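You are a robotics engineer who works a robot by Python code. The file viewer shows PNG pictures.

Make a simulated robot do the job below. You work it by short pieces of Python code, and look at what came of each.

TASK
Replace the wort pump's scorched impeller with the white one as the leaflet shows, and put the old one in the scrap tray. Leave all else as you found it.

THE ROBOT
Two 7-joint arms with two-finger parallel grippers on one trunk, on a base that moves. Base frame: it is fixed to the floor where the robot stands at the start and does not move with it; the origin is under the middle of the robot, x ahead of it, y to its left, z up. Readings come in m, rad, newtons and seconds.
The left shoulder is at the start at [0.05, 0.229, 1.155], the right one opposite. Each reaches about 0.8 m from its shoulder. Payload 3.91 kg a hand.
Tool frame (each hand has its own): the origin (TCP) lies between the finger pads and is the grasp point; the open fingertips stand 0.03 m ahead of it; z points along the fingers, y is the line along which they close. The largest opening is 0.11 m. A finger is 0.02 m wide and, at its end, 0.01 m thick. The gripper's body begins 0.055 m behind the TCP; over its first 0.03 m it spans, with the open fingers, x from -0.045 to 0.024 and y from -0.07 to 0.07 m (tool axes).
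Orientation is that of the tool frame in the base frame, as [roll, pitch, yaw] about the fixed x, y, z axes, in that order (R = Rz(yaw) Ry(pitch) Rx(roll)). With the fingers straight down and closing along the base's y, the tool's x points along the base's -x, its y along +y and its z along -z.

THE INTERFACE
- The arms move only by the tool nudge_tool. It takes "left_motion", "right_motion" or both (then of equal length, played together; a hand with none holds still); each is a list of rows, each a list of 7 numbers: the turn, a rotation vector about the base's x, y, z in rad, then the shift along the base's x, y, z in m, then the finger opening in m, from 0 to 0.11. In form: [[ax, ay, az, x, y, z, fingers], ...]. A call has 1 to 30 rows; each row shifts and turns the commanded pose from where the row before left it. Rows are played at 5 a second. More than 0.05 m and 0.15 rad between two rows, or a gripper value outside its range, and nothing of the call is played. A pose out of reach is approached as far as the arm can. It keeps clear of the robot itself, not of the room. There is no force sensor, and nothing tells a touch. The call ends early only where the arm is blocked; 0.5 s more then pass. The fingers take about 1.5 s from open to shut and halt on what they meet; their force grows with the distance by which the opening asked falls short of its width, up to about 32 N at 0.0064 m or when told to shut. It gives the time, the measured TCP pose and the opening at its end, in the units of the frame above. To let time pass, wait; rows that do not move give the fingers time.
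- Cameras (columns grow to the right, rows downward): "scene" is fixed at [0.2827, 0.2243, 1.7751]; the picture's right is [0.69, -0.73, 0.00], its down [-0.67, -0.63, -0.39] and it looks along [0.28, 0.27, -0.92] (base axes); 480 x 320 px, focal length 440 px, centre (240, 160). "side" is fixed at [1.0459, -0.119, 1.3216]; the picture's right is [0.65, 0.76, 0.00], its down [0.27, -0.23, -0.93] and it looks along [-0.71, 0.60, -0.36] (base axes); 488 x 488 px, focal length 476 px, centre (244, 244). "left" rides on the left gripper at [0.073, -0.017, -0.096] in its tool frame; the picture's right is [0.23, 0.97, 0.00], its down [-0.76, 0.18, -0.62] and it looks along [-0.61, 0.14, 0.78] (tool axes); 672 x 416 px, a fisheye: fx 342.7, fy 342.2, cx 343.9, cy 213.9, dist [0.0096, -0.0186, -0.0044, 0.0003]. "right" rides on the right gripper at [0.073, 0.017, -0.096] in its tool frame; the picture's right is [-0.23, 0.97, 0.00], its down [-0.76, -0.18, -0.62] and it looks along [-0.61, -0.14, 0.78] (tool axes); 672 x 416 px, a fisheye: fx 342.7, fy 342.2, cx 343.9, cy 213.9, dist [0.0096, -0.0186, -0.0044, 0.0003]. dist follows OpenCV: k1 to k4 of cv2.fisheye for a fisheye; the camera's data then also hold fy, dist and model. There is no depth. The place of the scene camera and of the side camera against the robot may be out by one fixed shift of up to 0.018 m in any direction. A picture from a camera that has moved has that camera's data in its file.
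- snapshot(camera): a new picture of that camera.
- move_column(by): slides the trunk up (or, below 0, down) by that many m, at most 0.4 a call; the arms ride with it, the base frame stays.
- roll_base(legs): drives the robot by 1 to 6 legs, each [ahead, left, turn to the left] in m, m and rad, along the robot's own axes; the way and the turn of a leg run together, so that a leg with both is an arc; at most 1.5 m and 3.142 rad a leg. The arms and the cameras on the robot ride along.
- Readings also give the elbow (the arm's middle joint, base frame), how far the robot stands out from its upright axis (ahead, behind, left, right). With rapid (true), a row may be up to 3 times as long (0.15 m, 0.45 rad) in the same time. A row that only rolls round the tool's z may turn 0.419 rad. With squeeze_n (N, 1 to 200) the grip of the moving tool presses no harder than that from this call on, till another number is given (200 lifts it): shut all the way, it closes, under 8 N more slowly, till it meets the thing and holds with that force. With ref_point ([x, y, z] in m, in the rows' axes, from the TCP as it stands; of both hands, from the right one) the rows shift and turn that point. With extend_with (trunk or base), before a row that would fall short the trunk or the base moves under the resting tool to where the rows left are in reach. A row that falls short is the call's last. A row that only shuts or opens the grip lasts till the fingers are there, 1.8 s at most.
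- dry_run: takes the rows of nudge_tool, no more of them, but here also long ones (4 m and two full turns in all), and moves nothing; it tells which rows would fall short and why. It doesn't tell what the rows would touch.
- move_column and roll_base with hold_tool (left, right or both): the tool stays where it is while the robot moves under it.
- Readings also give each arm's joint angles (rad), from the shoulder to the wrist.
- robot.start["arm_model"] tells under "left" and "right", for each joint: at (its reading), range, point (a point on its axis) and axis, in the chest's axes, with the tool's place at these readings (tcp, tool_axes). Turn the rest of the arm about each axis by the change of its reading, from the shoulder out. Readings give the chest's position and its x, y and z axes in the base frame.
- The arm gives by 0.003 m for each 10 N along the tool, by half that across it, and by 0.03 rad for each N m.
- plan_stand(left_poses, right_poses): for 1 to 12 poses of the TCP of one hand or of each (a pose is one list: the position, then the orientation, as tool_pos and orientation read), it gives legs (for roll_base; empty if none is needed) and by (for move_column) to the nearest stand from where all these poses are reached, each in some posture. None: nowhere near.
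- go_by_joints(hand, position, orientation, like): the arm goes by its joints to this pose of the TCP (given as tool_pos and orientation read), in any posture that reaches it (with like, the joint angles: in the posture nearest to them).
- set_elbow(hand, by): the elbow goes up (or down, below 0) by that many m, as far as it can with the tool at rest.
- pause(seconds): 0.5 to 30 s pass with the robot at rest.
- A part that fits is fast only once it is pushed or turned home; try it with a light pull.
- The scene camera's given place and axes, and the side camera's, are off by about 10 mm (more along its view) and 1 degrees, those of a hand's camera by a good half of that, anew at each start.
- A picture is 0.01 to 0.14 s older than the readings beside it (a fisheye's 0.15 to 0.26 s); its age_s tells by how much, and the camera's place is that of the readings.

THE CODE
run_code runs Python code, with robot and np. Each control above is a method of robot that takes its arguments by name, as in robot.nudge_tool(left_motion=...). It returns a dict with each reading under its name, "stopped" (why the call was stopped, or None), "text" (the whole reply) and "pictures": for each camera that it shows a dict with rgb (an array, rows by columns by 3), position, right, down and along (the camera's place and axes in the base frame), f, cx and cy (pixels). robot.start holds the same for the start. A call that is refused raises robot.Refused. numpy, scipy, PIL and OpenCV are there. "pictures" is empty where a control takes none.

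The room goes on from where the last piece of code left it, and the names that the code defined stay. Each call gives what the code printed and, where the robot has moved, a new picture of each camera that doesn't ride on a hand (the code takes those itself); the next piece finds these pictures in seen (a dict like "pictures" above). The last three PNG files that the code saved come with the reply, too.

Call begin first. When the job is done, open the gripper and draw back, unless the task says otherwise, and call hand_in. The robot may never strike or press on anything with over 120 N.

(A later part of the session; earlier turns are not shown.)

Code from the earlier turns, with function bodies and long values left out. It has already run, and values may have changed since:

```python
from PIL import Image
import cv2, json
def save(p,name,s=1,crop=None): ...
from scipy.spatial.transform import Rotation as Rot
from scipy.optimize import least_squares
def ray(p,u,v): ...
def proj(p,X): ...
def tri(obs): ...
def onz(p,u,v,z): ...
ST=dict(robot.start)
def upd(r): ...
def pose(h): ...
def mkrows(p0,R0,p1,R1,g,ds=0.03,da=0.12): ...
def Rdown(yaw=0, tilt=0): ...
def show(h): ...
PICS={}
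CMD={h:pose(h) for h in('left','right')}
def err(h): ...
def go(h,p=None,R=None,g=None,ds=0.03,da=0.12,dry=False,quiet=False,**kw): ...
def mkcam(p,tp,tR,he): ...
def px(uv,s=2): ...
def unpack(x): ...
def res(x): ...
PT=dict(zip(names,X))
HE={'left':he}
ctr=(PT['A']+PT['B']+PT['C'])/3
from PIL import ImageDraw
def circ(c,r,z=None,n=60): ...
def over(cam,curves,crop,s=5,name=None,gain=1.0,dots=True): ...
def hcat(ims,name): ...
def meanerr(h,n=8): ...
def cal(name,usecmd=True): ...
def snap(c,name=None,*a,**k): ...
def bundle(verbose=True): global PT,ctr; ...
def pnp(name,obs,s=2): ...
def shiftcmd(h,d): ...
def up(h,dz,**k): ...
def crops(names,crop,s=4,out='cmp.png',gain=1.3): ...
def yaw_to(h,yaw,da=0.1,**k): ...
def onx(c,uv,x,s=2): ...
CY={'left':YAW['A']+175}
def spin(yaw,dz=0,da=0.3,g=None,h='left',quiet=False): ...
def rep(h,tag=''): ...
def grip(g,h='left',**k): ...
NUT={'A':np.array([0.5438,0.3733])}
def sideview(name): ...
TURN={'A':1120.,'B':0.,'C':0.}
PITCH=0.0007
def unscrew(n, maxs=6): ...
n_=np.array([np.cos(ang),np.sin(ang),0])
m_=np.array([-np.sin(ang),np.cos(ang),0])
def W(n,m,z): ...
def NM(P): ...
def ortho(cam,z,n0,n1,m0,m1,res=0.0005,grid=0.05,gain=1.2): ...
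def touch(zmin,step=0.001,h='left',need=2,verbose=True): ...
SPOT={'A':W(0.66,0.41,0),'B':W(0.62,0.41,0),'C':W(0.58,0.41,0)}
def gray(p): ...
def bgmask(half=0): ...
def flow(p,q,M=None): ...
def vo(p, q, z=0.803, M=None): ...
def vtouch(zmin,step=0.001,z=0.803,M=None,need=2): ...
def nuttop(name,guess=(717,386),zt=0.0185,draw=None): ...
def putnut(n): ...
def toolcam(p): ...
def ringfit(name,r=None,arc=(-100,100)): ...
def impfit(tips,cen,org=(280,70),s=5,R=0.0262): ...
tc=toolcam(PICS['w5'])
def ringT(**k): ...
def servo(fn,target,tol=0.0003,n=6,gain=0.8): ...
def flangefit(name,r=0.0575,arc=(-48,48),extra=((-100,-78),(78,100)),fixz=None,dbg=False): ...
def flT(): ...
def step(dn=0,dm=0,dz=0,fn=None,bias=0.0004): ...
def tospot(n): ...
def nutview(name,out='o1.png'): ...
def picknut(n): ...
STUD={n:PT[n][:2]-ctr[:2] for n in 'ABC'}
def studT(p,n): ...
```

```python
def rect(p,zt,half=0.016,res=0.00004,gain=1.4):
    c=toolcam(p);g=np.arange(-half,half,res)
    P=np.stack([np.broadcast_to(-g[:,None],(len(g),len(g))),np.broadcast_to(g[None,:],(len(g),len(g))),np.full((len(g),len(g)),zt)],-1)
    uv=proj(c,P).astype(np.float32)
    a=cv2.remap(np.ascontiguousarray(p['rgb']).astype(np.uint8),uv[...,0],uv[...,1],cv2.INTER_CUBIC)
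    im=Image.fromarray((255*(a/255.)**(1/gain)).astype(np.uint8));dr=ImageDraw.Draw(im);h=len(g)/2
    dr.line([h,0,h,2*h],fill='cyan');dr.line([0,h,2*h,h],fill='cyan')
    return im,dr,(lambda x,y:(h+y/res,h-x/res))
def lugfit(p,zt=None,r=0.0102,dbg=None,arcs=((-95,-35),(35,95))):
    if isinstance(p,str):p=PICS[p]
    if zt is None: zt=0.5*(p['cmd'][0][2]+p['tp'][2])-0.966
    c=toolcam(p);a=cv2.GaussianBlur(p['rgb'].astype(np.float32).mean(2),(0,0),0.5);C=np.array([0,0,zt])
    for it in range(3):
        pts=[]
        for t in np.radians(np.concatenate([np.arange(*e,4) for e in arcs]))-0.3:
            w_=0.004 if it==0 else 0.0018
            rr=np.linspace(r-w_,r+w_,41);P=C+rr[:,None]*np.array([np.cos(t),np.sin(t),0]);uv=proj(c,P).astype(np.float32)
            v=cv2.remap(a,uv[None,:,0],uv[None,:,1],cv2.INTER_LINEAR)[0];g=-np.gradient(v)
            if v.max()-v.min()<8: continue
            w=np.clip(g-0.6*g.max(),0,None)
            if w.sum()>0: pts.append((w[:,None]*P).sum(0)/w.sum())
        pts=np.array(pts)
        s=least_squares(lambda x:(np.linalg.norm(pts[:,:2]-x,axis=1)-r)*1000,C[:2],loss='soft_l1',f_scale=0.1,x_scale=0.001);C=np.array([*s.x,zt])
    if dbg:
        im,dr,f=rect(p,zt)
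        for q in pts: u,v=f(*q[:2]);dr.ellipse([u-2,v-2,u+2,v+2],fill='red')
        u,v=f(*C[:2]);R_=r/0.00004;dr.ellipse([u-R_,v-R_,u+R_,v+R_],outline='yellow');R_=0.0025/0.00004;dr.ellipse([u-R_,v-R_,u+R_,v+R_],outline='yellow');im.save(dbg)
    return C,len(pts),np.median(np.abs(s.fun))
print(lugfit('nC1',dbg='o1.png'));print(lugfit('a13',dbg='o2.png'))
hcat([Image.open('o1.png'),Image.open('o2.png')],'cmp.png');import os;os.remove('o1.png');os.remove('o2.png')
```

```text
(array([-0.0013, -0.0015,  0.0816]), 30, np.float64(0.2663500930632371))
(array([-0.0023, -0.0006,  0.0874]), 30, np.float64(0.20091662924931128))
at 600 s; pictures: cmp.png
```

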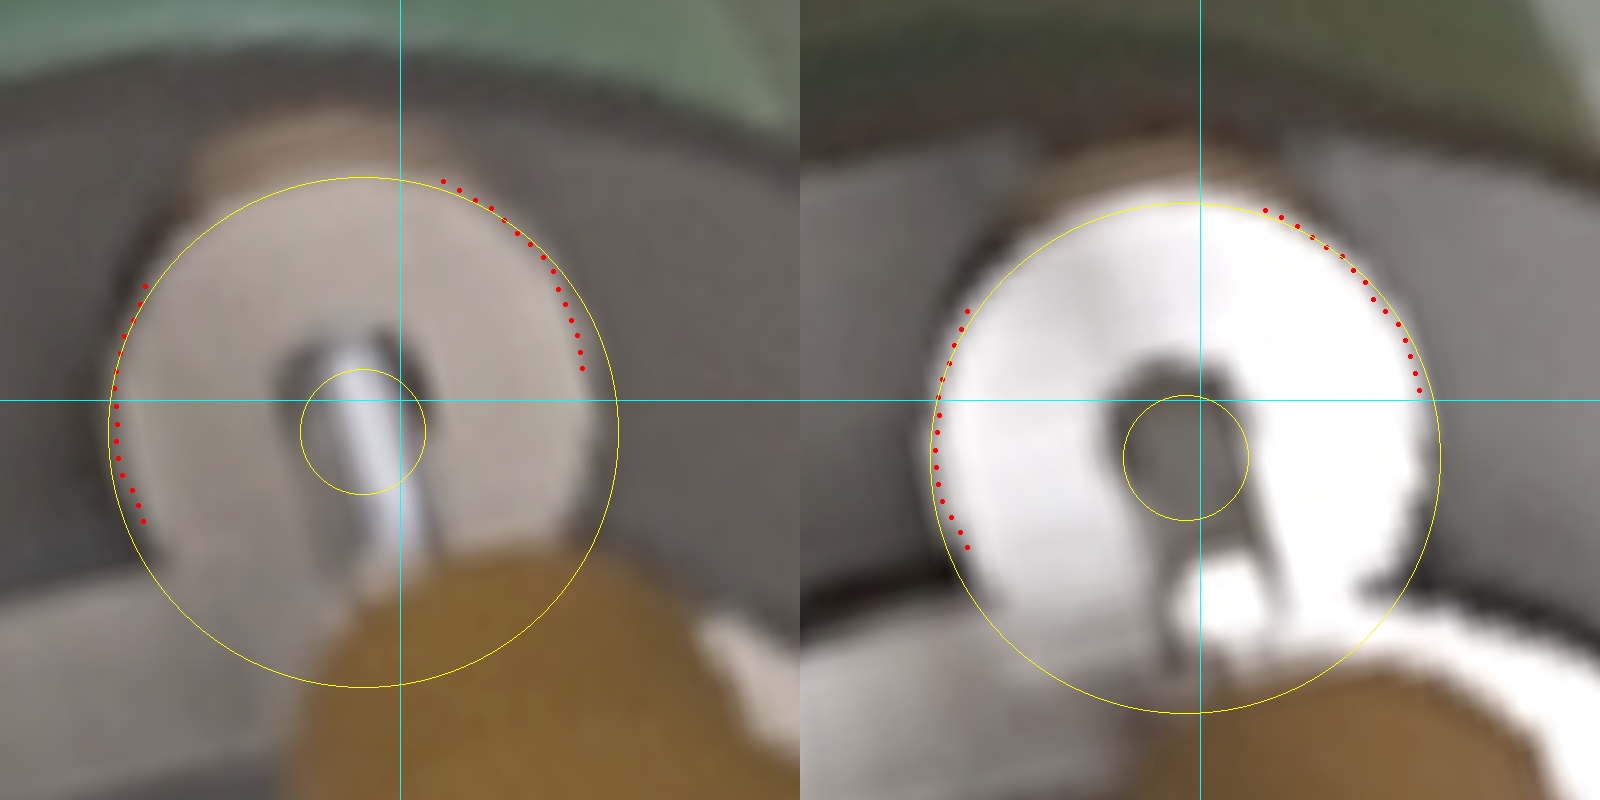

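```python
def lugT(dbg=None):
    p=snap('left');PICS['last']=p;return lugfit(p,r=0.0096,arcs=((-70,100),),dbg=dbg)[0],p
print(lugfit('nC1',r=0.0096,arcs=((-70,100),)))
def tmove(dx=0,dy=0,dz=0):
    d=CMD['left'][1].apply([dx,dy,0]);d[2]=dz;go('left',CMD['left'][0]+d,quiet=True)
tmove(-0.0003,-0.0015,0)
go('left',[*CMD['left'][0][:2],1.0345],ds=0.004,quiet=True)
servo(lugT,(0.0006,0.0),tol=0.0004,gain=0.6)
def lower(zend,st=0.001,maxlag=0.0025):
    # lag judged from readings
    while CMD['left'][0][2]>zend:
        tmove(0,0,-st);T,p=lugT();e=err('left')[0]
        print(CMD['left'][0],'lug',np.round(T*1000,2),'err',np.round(e,1))
        if e[2]>maxlag*1000:return False
    return True
print(lower(1.0255));lugT('o1.png');save(PICS['last'],'last.png',2)
```

```text
(array([-0.0004, -0.0019,  0.0816]), 43, np.float64(0.10111790285522934))
servo [-1.17  0.71 67.9 ] [0.6235 0.3556 1.0345]
servo [-0.34  0.35 67.8 ] [0.6226 0.3548 1.0345]
servo [ 1.08 -0.43 68.45] [0.6221 0.3545 1.0345]
servo [ 1.03 -0.37 68.3 ] [0.6223 0.3548 1.0345]
servo [ 0.36 -0.01 67.35] [0.6225 0.3551 1.0345]
[0.6225 0.3551 1.0335] lug [ 0.83  0.21 67.2 ] err [ 2.4 -0.7 -0.6]
[0.6225 0.3551 1.0325] lug [ 0.94  0.28 66.5 ] err [ 1.5  0.2 -0. ]
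[0.6225 0.3551 1.0315] lug [ 1.84  0.9  64.45] err [ 0.1  0.3 -2.1]
[0.6225 0.3551 1.0305] lug [ 1.12 -0.05 64.5 ] err [-0.2 -1.4 -0. ]
[0.6225 0.3551 1.0295] lug [ 1.04  0.03 63.15] err [ 0.4 -0.1 -0.7]
[0.6225 0.3551 1.0285] lug [ 1.41 -0.29 61.85] err [ 1.5 -0.6 -1.3]
[0.6225 0.3551 1.0275] lug [ 1.6  -0.43 61.4 ] err [ 1.6 -0.6 -0.2]
[0.6225 0.3551 1.0265] lug [ 1.24 -0.32 60.85] err [ 1.8 -1.7  0.7]
[0.6225 0.3551 1.0255] lug [ 1.35 -0.39 59.35] err [ 1.3 -1.7 -0.3]
[0.6225 0.3551 1.0245] lug [ 1.44  0.19 58.2 ] err [ 0.3 -0.2 -0.6]
True
at 616 s; pictures: scene, side, o1.png, last.png
```

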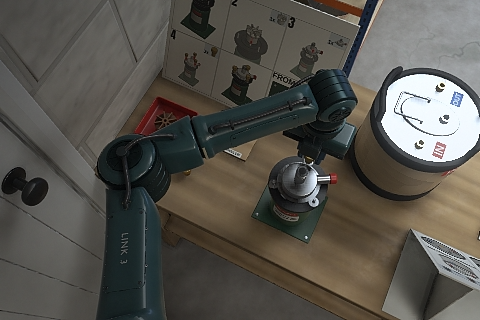

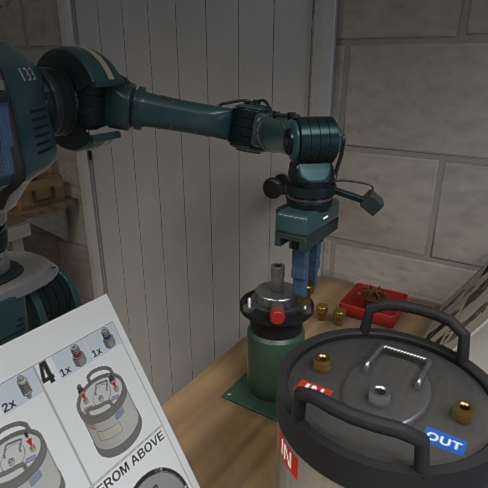

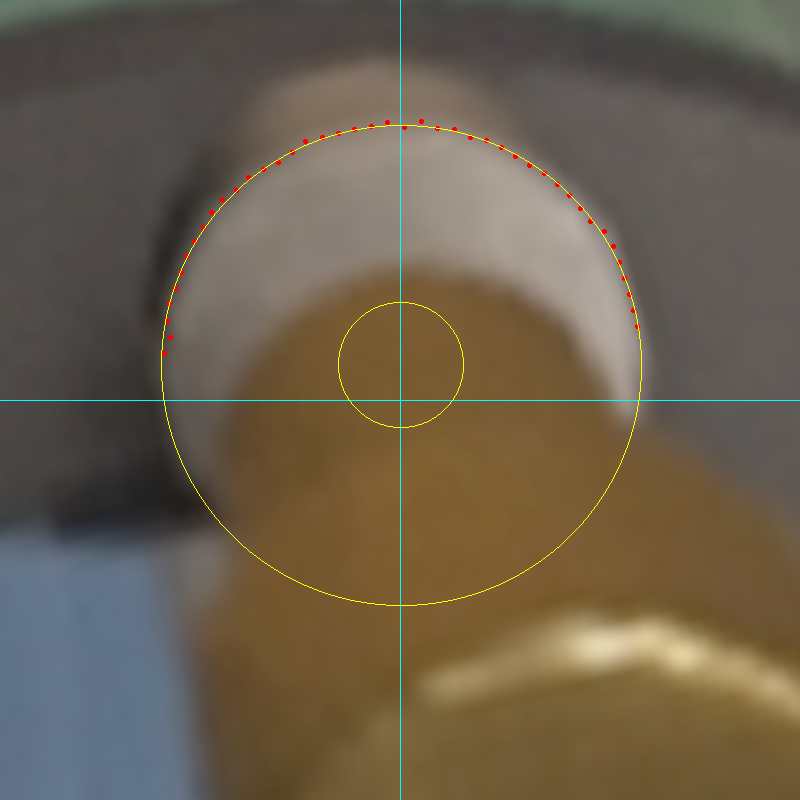

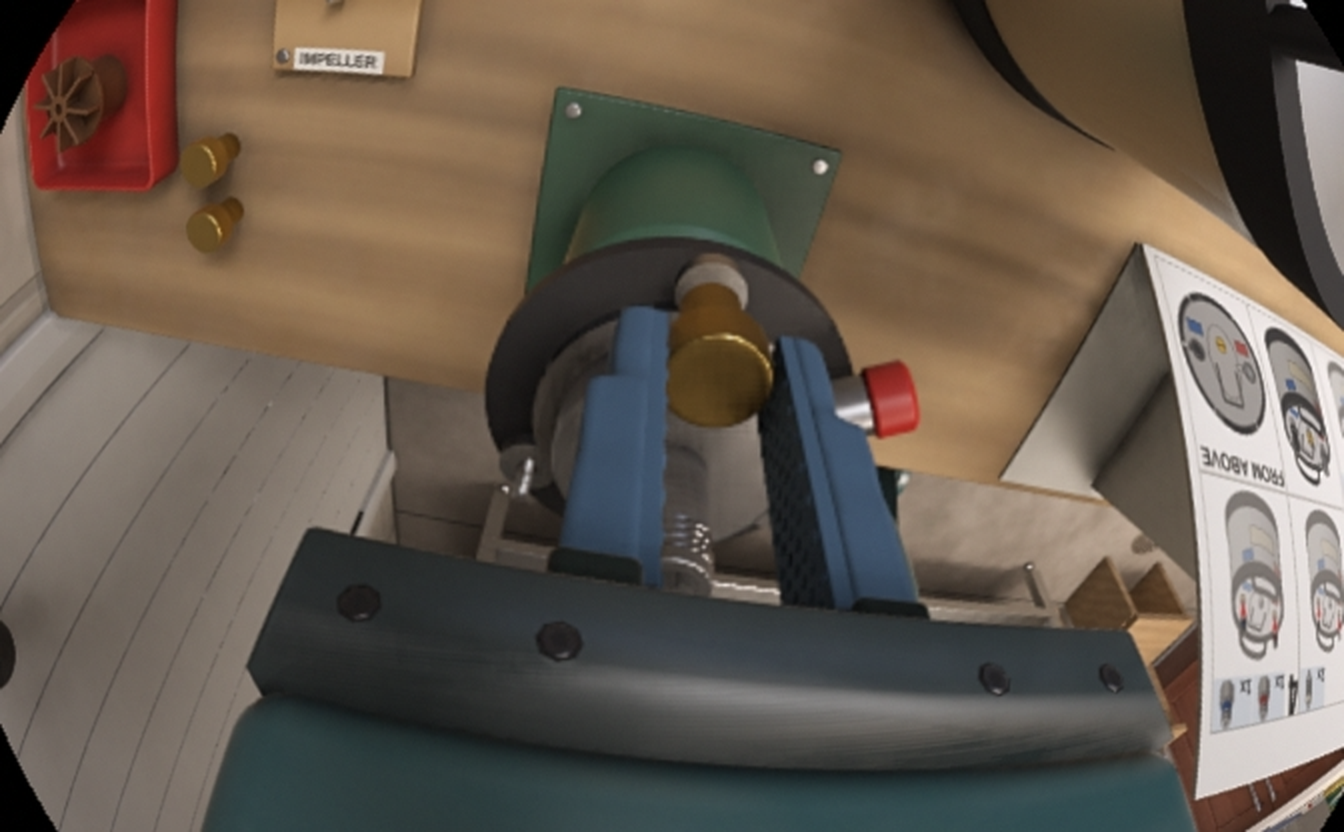

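```python
NUT['C']=np.array([0.6238,0.3548])
def yawlims():
    q=ST['left_joint angles'][6];return CY['left']+np.degrees(-2.72-q),CY['left']+np.degrees(2.72-q)
def start_nut(n):
    print(lower(1.018,maxlag=0.0022))
    zc=pose('left')[0][2];print('thread starts at',zc)
    go('left',[*NUT[n],zc+0.0002],quiet=True)
    lo,hi=yawlims();print(lo,hi)
    spin(hi,da=0.25)
    go('left',[*NUT[n],zc-0.002],quiet=True)
    for y in np.linspace(hi,lo,5)[1:]: spin(y,da=0.2)
    TURN[n]=hi-lo
    p0=pose('left')[0];go('left',[*NUT[n],zc+0.0035],ds=0.003);print('pull moved',(pose('left')[0]-p0)*1000)
    go('left',[*NUT[n],zc-0.0007],quiet=True)
    return zc
ZC={}
ZC['C']=start_nut('C')
snap('left','last',2)
```

```text
[0.6225 0.3551 1.0235] lug [ 0.46  0.47 57.05] err [ 1.1 -0.2 -0.9]
[0.6225 0.3551 1.0225] lug [ 1.42  0.73 56.65] err [1.1 0.  0.3]
[0.6225 0.3551 1.0215] lug [ 1.51  0.7  56.  ] err [1.2 0.  1. ]
[0.6225 0.3551 1.0205] lug [ 1.55  0.43 54.45] err [ 0.2 -0.3 -0.1]
[0.6225 0.3551 1.0195] lug [ 1.32  0.06 54.05] err [-0.4  0.   1.1]
[0.6225 0.3551 1.0185] lug [ 1.53 -0.03 53.55] err [-0.4 -0.1  2.1]
[0.6225 0.3551 1.0175] lug [ 1.74 -0.1  53.  ] err [-0.4 -0.1  3. ]
False
thread starts at 1.0205
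-185.3588751125367 126.33016543863113
spin 126 [0.6253 0.3527 1.0199] err [ 1.5 -2.1 -0.8] [ 0.01 -0.11 -0.02] gap 0.024 q7 2.66 elbm 0.346 cz 1.2454 t 628.0
spin 48 [0.6248 0.355  1.0198] err [1.  0.2 1.3] [-0.11  0.22  0.44] gap 0.0239 q7 1.32 elbm 0.351 cz 1.2456 t 630.2
spin -29 [0.6251 0.3558 1.0195] err [1.3 1.  1. ] [0.17 0.37 0.55] gap 0.0239 q7 -0.01 elbm 0.358 cz 1.2445 t 632.1
spin -107 [0.6256 0.3561 1.0193] err [1.8 1.3 0.8] [ 0.26 -0.12  0.72] gap 0.0239 q7 -1.36 elbm 0.360 cz 1.2466 t 633.8
spin -185 [0.6242 0.3545 1.0194] err [ 0.4 -0.3  0.9] [ 0.01 -0.29  0.49] gap 0.0239 q7 -2.71 elbm 0.359 cz 1.2445 t 635.6
left [0.6243 0.3546 1.0194] err mm [ 0.5 -0.2 -4.6] deg [-0.05 -0.28  0.37] gap 0.0239 q7 -2.71 q6 -1.62 elbm 0.364 cz 1.2446 t 636.2
pull moved [0.1 0.1 0. ]
at 637 s; pictures: scene, side, last.png
```

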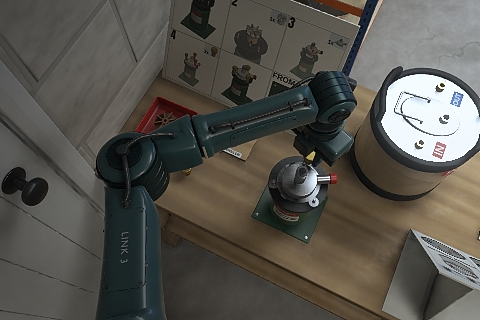

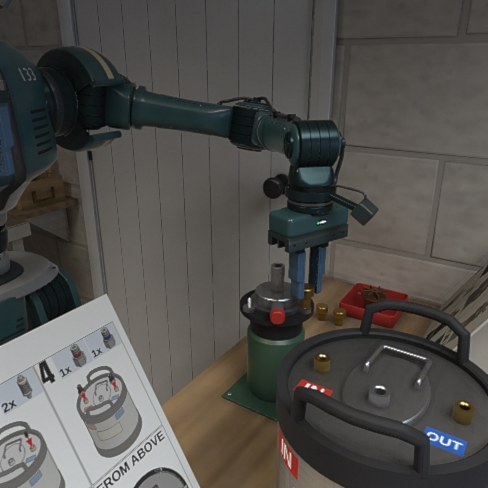

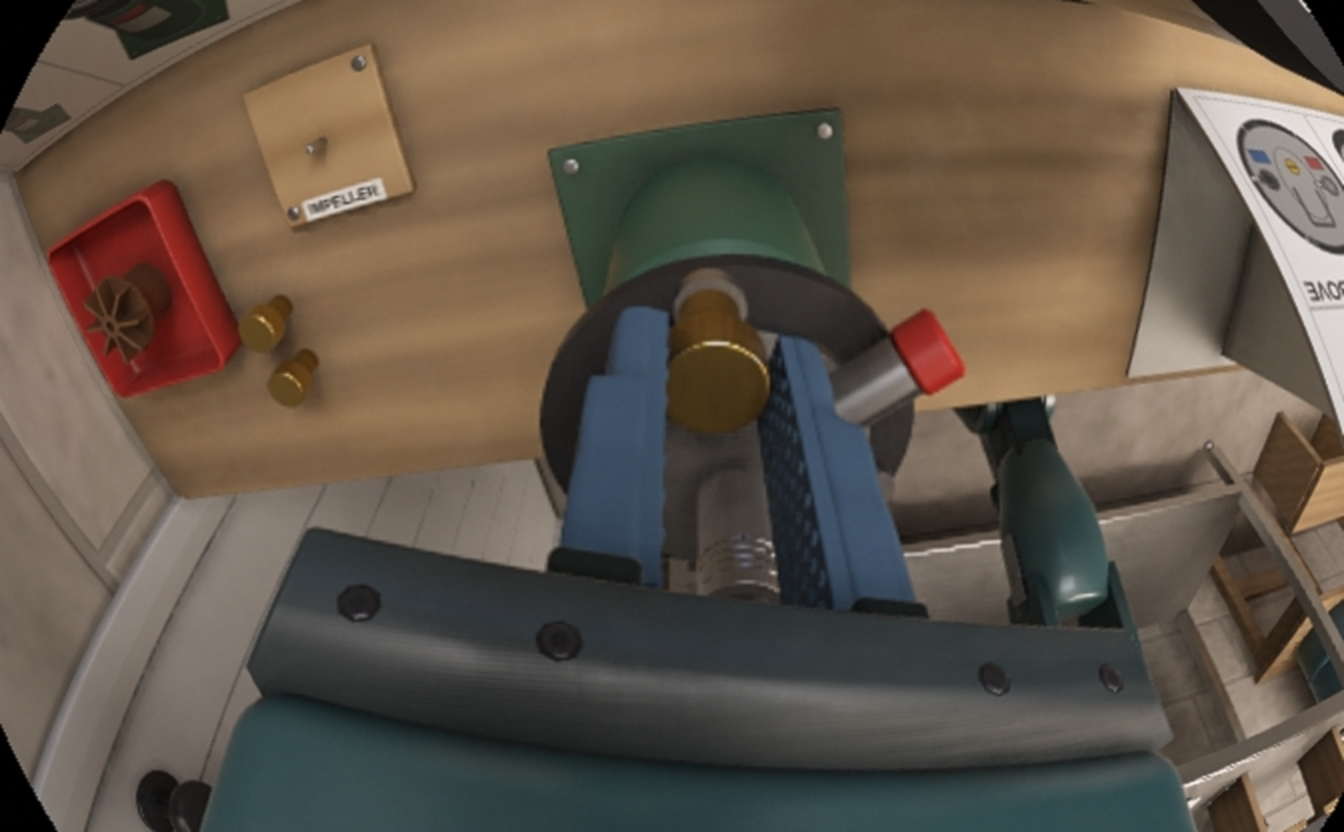

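```python
def tighten(n,maxs=4,lagstop=1.15):
    for s_ in range(maxs):
        go('left',g=0.032,quiet=True)
        lo,hi=yawlims();spin(hi,quiet=True)
        z=max(1.0166,1.0198-TURN[n]/360*PITCH)
        go('left',[*NUT[n],z],quiet=True)
        go('left',g=0.0,quiet=True);gp=ST['left_finger_gap']
        if not 0.022<gp<0.026: print('bad grip',gp);return None
        up('left',-0.0007,quiet=True)
        k=3 if TURN[n]<900 else 8
        L=[]
        for y in np.linspace(hi,lo,k+1)[1:]:
            d=CY['left']-y;spin(y,da=0.2,quiet=True);TURN[n]+=d
            lag=err('left')[1][2];L.append((int(TURN[n]),round(float(lag),2),float(pose('left')[0][2])))
            if lag>lagstop: print(n,L,'TIGHT');return True
        print(n,L,ST['time'])
    return False
print(tighten('C',4));snap('left','last',2)
```

```text
C [(415, 0.23, 1.0195), (519, 0.41, 1.0183), (623, 0.14, 1.018)] 650.5
C [(727, 0.23, 1.0184), (831, -0.05, 1.0181), (935, 0.37, 1.0178)] 664.1
C [(974, 0.16, 1.0171), (1012, 0.04, 1.0171), (1051, 0.04, 1.017), (1090, 0.43, 1.0169), (1129, 0.32, 1.0165), (1168, 0.2, 1.0164), (1207, 0.37, 1.0163), (1246, 0.37, 1.0163)] 680.8
C [(1285, 0.38, 1.0168), (1324, 0.04, 1.0177), (1363, 0.27, 1.0176), (1402, 0.2, 1.0161), (1441, 0.37, 1.0161), (1480, 0.55, 1.016), (1519, 0.83, 1.0153), (1558, 0.55, 1.0175)] 697.0
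False
at 698 s; pictures: scene, side, last.png
```

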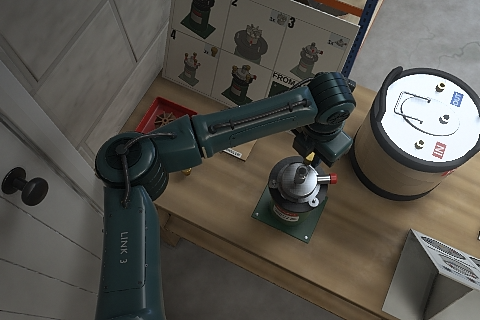

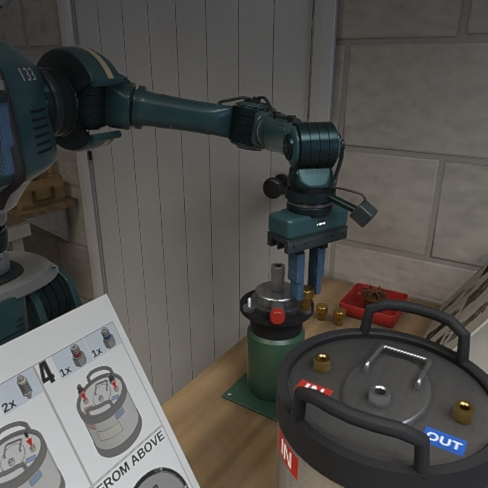

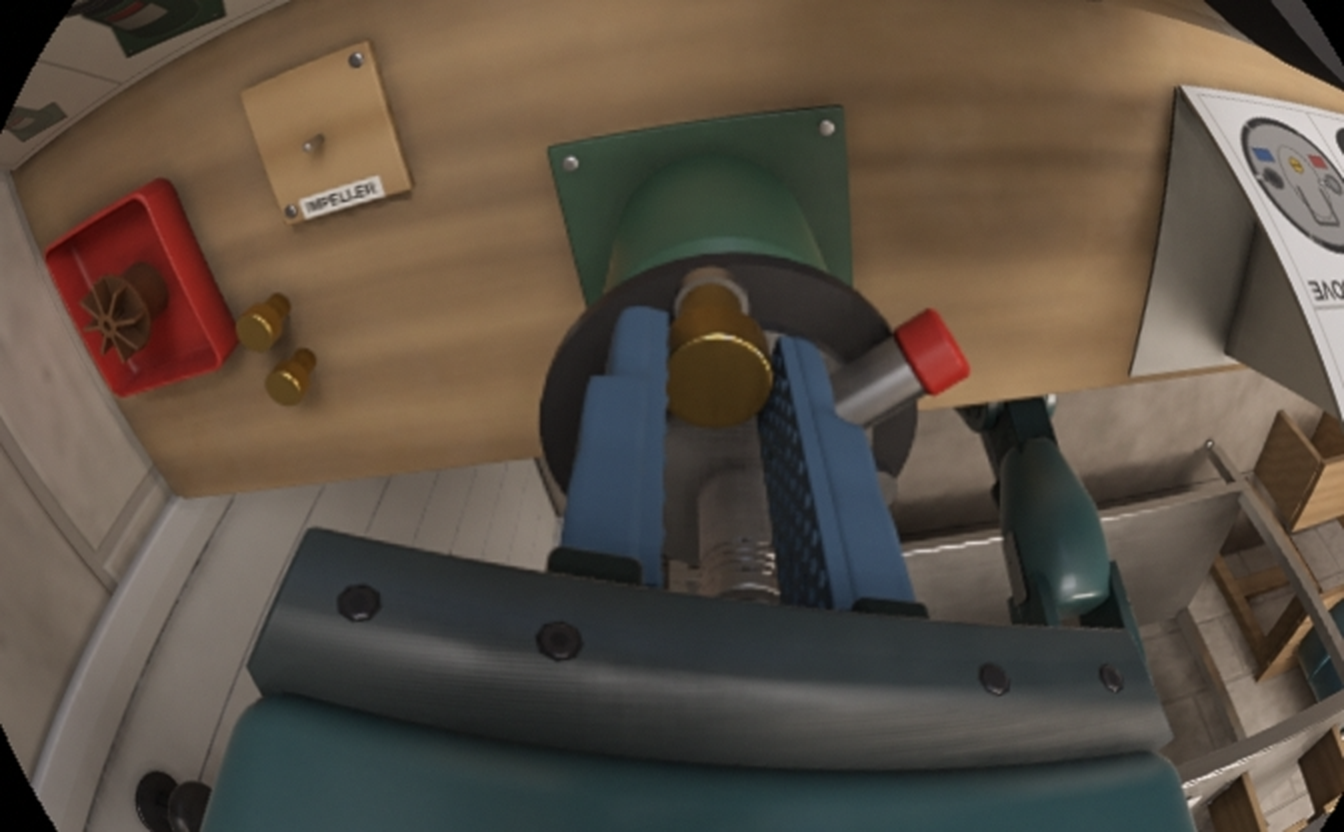

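```python
def rotflow(p,q):
    M=bgmask();M[110:,235:490]=0
    a,b=flow(p,q,M);c=mkcam(p,*p['cmd'],HE['left'])
    X=np.array([onz(c,u,v,0.803) for u,v in a]);ok=np.linalg.norm(X-c['position'],axis=1)<0.6;X=X[ok];b=b[ok];tp=p['cmd'][0]
    r=least_squares(lambda x:np.r_[(proj(c,Rot.from_rotvec(-np.radians(x[3:])).apply(X-tp-x[:3]/1000)+tp)-b).ravel(),x[:3]*0.2],np.zeros(6),loss='soft_l1',f_scale=0.3)
    return np.round(r.x,2)
def enh(p,crop=(332,135,388,190),s=8):
    a=p['rgb'][crop[1]:crop[3],crop[0]:crop[2]].astype(np.float32)[...,0]
    a=cv2.GaussianBlur(a,(0,0),0.6);d=a-cv2.GaussianBlur(a,(0,0),3)
    im=Image.fromarray(np.clip(128+d*14,0,255).astype(np.uint8)).convert('RGB');return im.resize((im.width*s,im.height*s),Image.BICUBIC)
def torquetest(n,y0,dy=20,k=2):
    go('left',g=0.032,quiet=True);spin(y0,quiet=True);go('left',[*NUT[n],1.0166],quiet=True)
    go('left',g=0.0,quiet=True);ims=[enh(snap('left'))]
    for i in range(k):
        spin(CY['left']-dy,da=0.06);p=snap('left');ims.append(enh(p));TURN[n]+=dy
    go('left',g=0.032,quiet=True);q=snap('left');rep('left','open')
    print('spring back',rotflow(p,q));hcat(ims,'cmp.png')
torquetest('C',-130)
```

```text
spin -150 [0.6251 0.3543 1.0158] err [ 1.3 -0.5 -0.8] [0.03 0.02 1.  ] gap 0.0238 q7 -2.09 elbm 0.361 cz 1.2458 t 702.5
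spin -170 [0.6262 0.3558 1.0168] err [2.4 1.  0.2] [ 0.05 -0.11  0.71] gap 0.024 q7 -2.45 elbm 0.361 cz 1.2458 t 704.6
open [0.6262 0.3557 1.0168] err [2.4 0.9 0.2] [-0.07 -0.13  0.54] gap 0.0318 q7 -2.45 elbm 0.361 cz 1.2458 t 706.1
spring back [-0.01  0.39 -0.37 -0.06  0.06 -0.03]
at 706 s; pictures: scene, side, cmp.png
```

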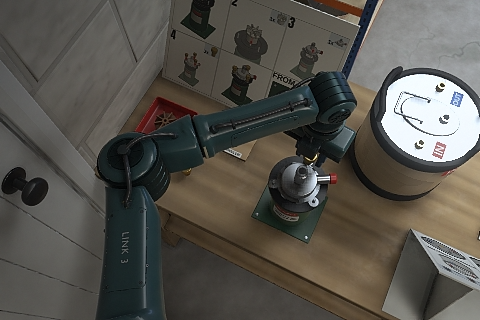

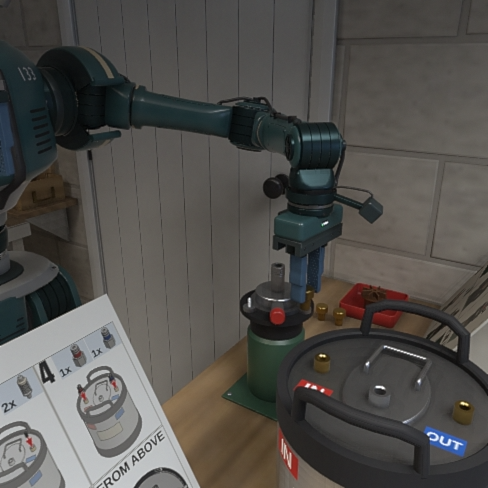

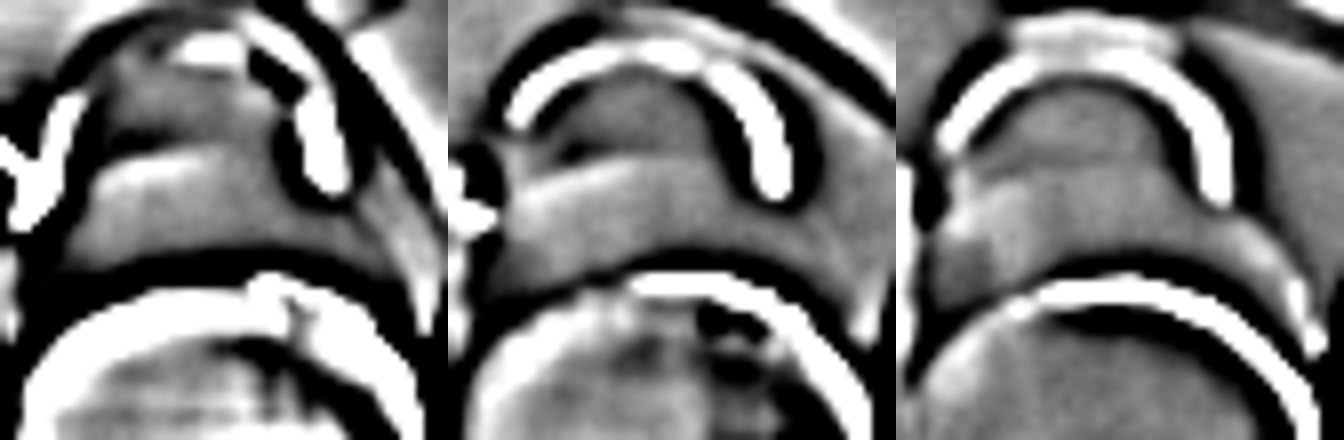

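```python
def enh2(p,crop=(326,138,392,182),s=7):
    a=p['rgb'][crop[1]:crop[3],crop[0]:crop[2]].astype(np.float32)[...,0]
    a=cv2.GaussianBlur(a,(0,0),0.5,sigmaY=1.2);d=np.log(a+5)-np.log(cv2.GaussianBlur(a,(0,0),3,sigmaY=0.1)+5)
    im=Image.fromarray(np.clip(128+d*1500,0,255).astype(np.uint8)).convert('RGB');return im.resize((im.width*s,im.height*s),Image.BICUBIC)
def vcat(ims,name):
    o=Image.new('RGB',(max(i.width for i in ims),sum(i.height for i in ims)));y=0
    for i in ims:o.paste(i,(0,y));y+=i.height
    o.save(name)
def row(ims):
    o=Image.new('RGB',(sum(i.width for i in ims),ims[0].height));x=0
    for i in ims:o.paste(i,(x,0));x+=i.width
    return o
def marks(ys):
    out=[]
    for y in ys: spin(y,quiet=True);out.append(snap('left'))
    return out
def sliptest(n,ys,dy=40):
    go('left',[*NUT[n],1.0166],g=0.032,quiet=True)
    A_=marks(ys)
    spin(ys[0]+dy,quiet=True);go('left',g=0.0,quiet=True);spin(ys[0],da=0.08);TURN[n]+=dy;go('left',g=0.032,quiet=True)
    B_=marks(ys)
    vcat([row([enh2(p) for p in A_]),row([enh2(p) for p in B_])],'cmp.png')
    vcat([row([over(p,[],(326,138,392,220),7,gain=1.5) for p in A_]),row([over(p,[],(326,138,392,220),7,gain=1.5) for p in B_])],'cmp2.png')
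sliptest('C',[-180,-90,-20])
```

```text
spin -180 [0.6253 0.3553 1.0166] err [1.5 0.5 0. ] [-0.15  0.06  0.74] gap 0.0242 q7 -2.62 elbm 0.360 cz 1.241 t 716.0
at 722 s; pictures: scene, side, cmp.png, cmp2.png
```

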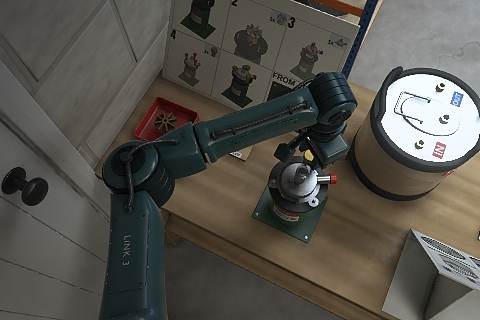

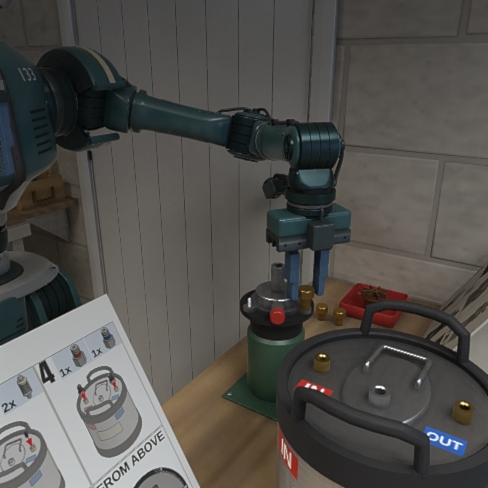

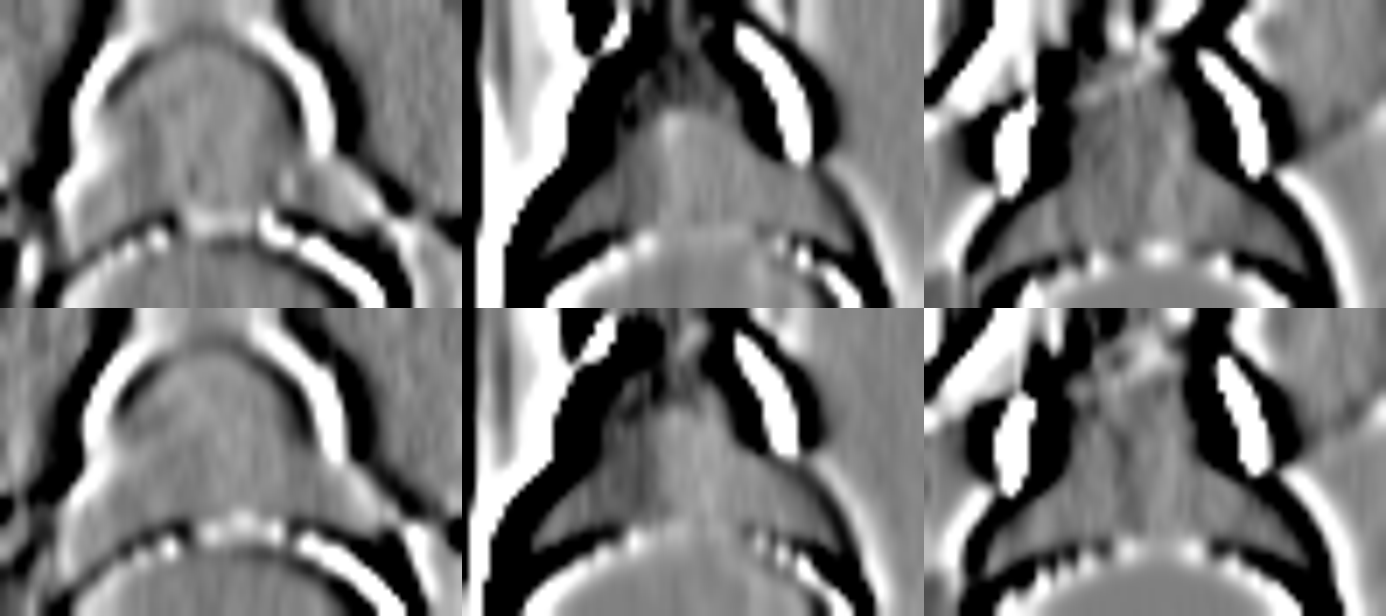

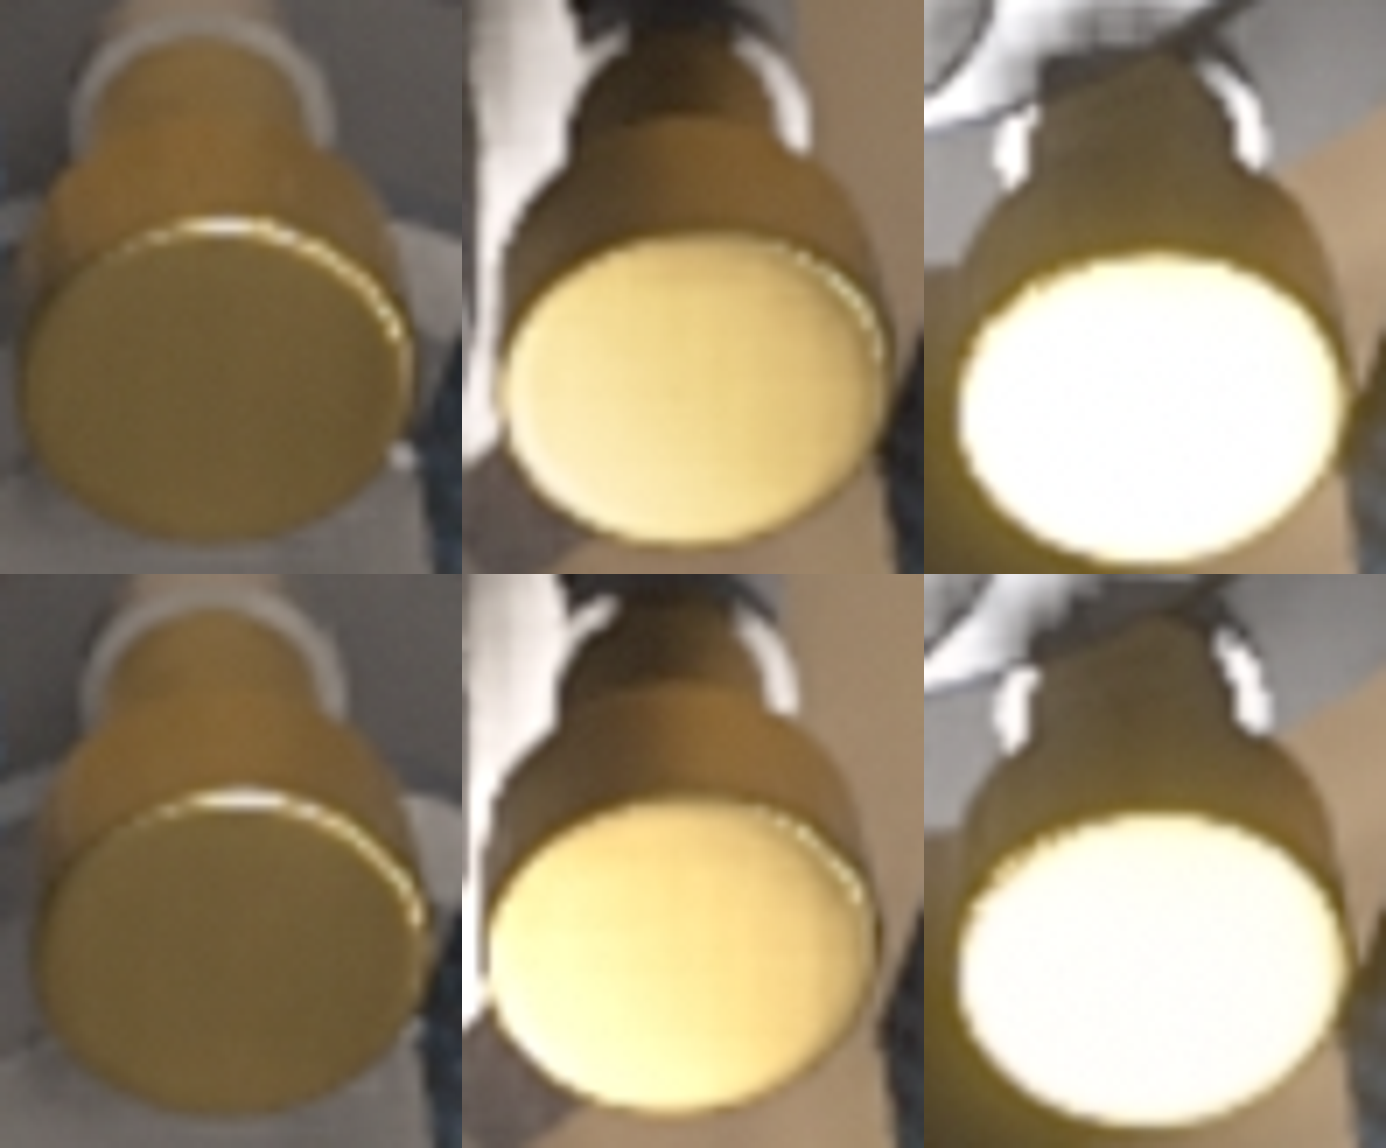

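```python
def lagtest(n,y,dy=25,z=1.0166):
    go('left',[*NUT[n],z],g=0.032,quiet=True)
    spin(y+dy,quiet=True);spin(y,da=0.06,quiet=True);p=snap('left');e0=err('left')[1][2]
    spin(y+dy,quiet=True);go('left',g=0.0,quiet=True);spin(y,da=0.06,quiet=True);q=snap('left');e1=err('left')[1][2];TURN[n]+=dy
    print(n,'extra lag',rotflow(p,q),'readings',round(e0,2),round(e1,2),'gap',ST['left_finger_gap'],TURN[n])
    go('left',g=0.032,quiet=True)
lagtest('C',-150);lagtest('C',-165)
```

```text
C extra lag [-1.03  0.44 -0.4   0.17  0.13  0.6 ] readings 0.65 1.17 gap 0.0236 1663.4452027558389
C extra lag [ 0.58  0.64 -1.4   0.2   0.12  0.41] readings 0.58 0.99 gap 0.0237 1688.4452027558389
at 738 s; pictures: scene, side
```

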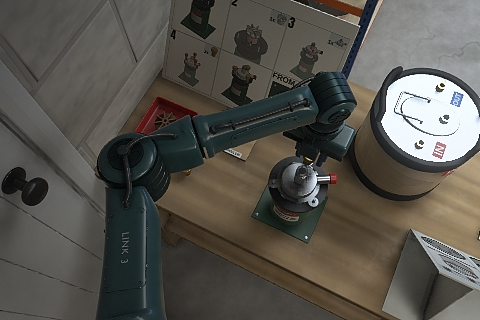

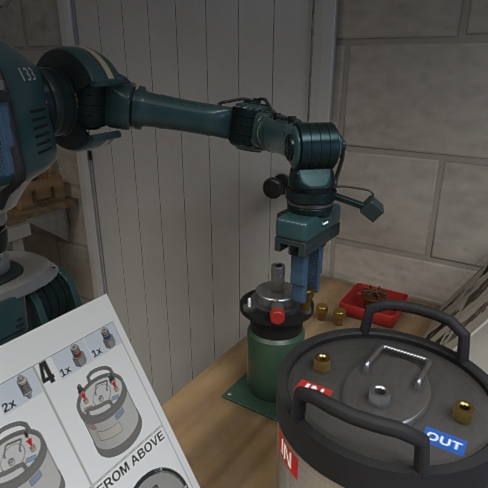

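```python
go('left',[*NUT['C'],1.05],ds=0.01,quiet=True)
tospot('B')
go('left',SPOT['B']+0.001*m_+0.001*n_+[0,0,0.8505],ds=0.006)
snap('left','gB1',2);nutview('gB1')
```

```text
left [0.4734 0.5706 0.9681] err mm [-2.6 -0.3 -1.9] deg [0.2  0.06 0.35] gap 0.0358 q7 0.30 q6 -1.46 elbm 0.475 cz 1.2451 t 746.2
left [0.4761 0.5703 0.8894] err mm [ 0.1 -0.6 -0.6] deg [0.31 0.09 0.35] gap 0.0358 q7 0.28 q6 -1.29 elbm 0.466 cz 1.2451 t 747.3
left [0.4774 0.5717 0.8495] err mm [ 0.7 -0.4 -1. ] deg [0.29 0.15 0.47] gap 0.0358 q7 0.26 q6 -1.20 elbm 0.463 cz 1.2396 t 749.4
at 750 s; pictures: scene, side, gB0.png, gB1.png, o1.png
```

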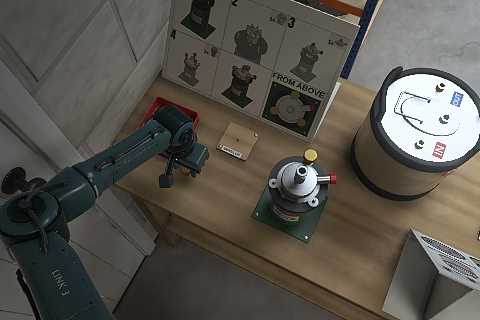

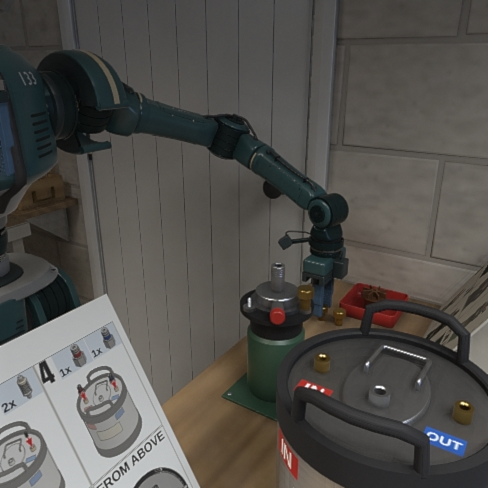

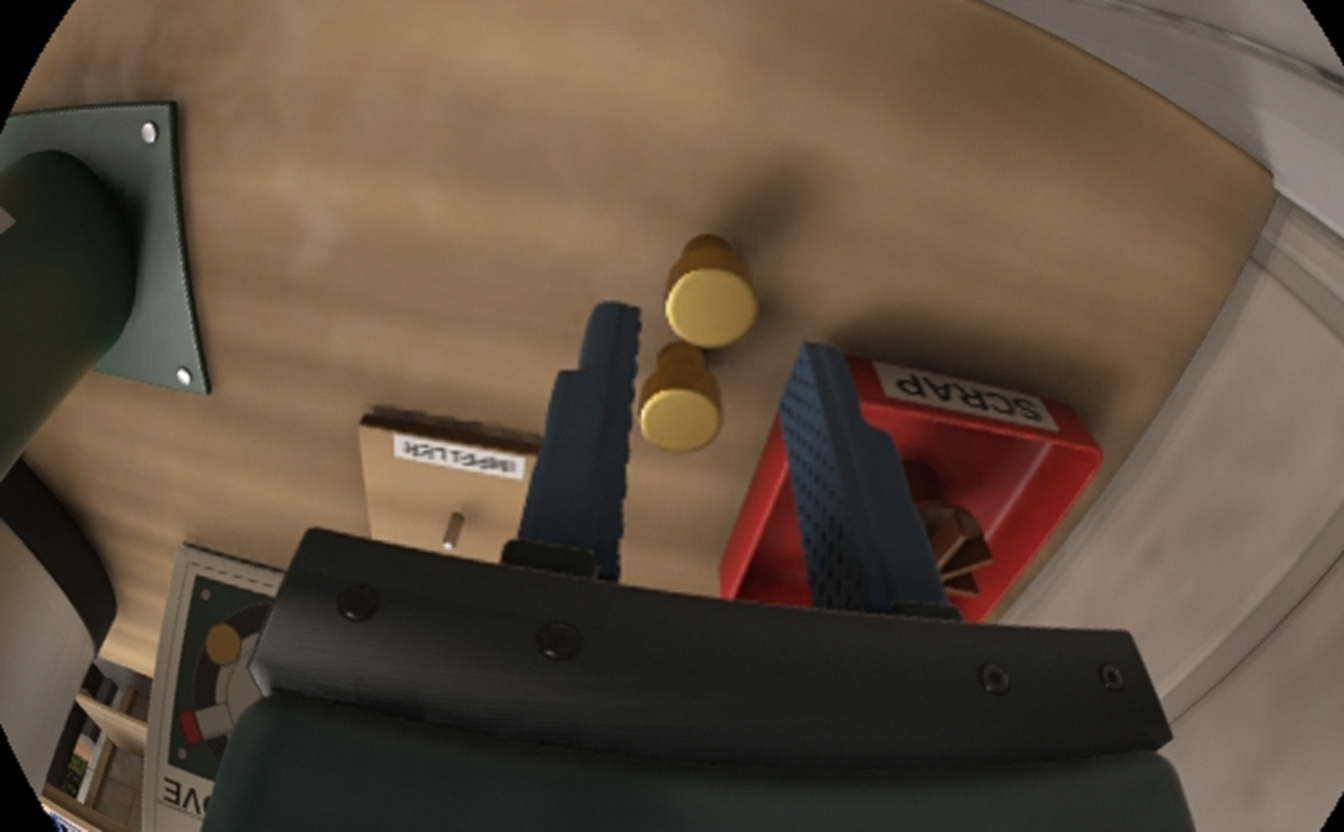

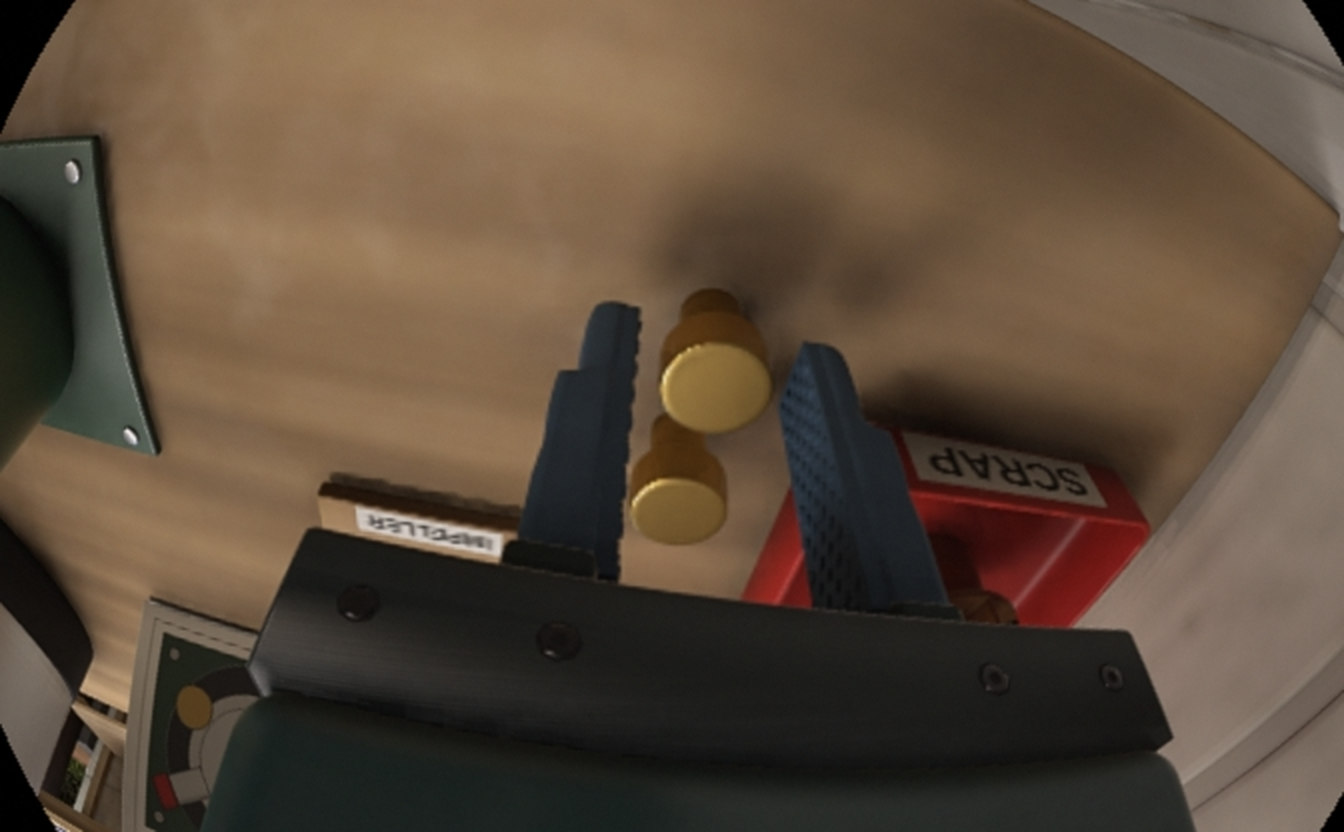

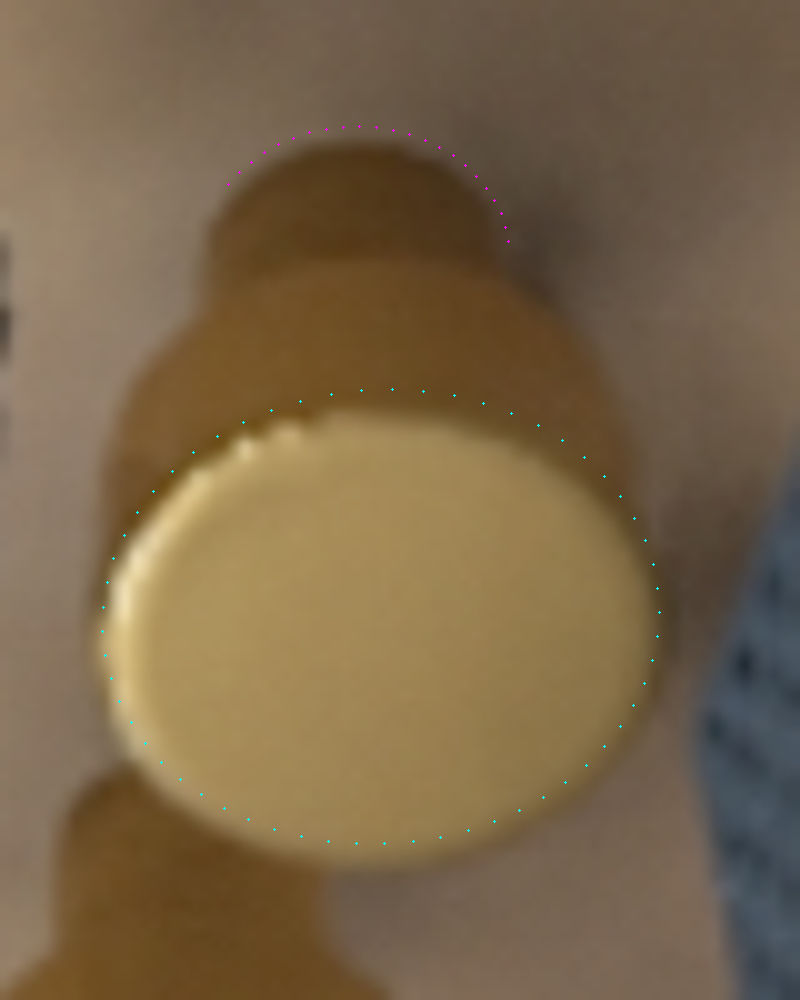

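```python
picknut('B')
def tostud(n,yaw):
    go('left',[*CMD['left'][0][:2],1.0],quiet=True)
    go('left',W(0.62,0.30,1.09),quiet=True)
    go('left',[*NUT[n],1.09],quiet=True)
    spin(yaw)
    go('left',[*NUT[n],1.05],ds=0.008)
    T,p=lugT('o1.png');print('lug',T);save(p,'last.png',2)
tostud('B',76.6)
```

```text
left [0.4775 0.5717 0.85  ] err mm [ 0.8 -0.4 -0.5] deg [0.31 0.09 0.47] gap 0.0239 q7 0.26 q6 -1.20 elbm 0.459 cz 1.2396 t 752.1
left [0.4759 0.5722 0.8952] err mm [-0.8  0.1 -0.3] deg [0.31 0.09 0.47] gap 0.0239 q7 0.29 q6 -1.30 elbm 0.473 cz 1.2396 t 753.7
spin 76 [0.5694 0.2951 1.0905] err [1.1 1.2 0.5] [0.05 0.2  0.55] gap 0.0239 q7 2.15 elbm 0.369 cz 1.2361 t 760.1
left [0.5702 0.2933 1.0498] err mm [ 1.9 -0.6 -0.2] deg [0.05 0.2  0.44] gap 0.0239 q7 2.14 q6 -1.69 elbm 0.369 cz 1.2327 t 761.8
lug [-0.      0.0012  0.0837]
at 762 s; pictures: scene, side, cmp.png, o1.png, last.png
```

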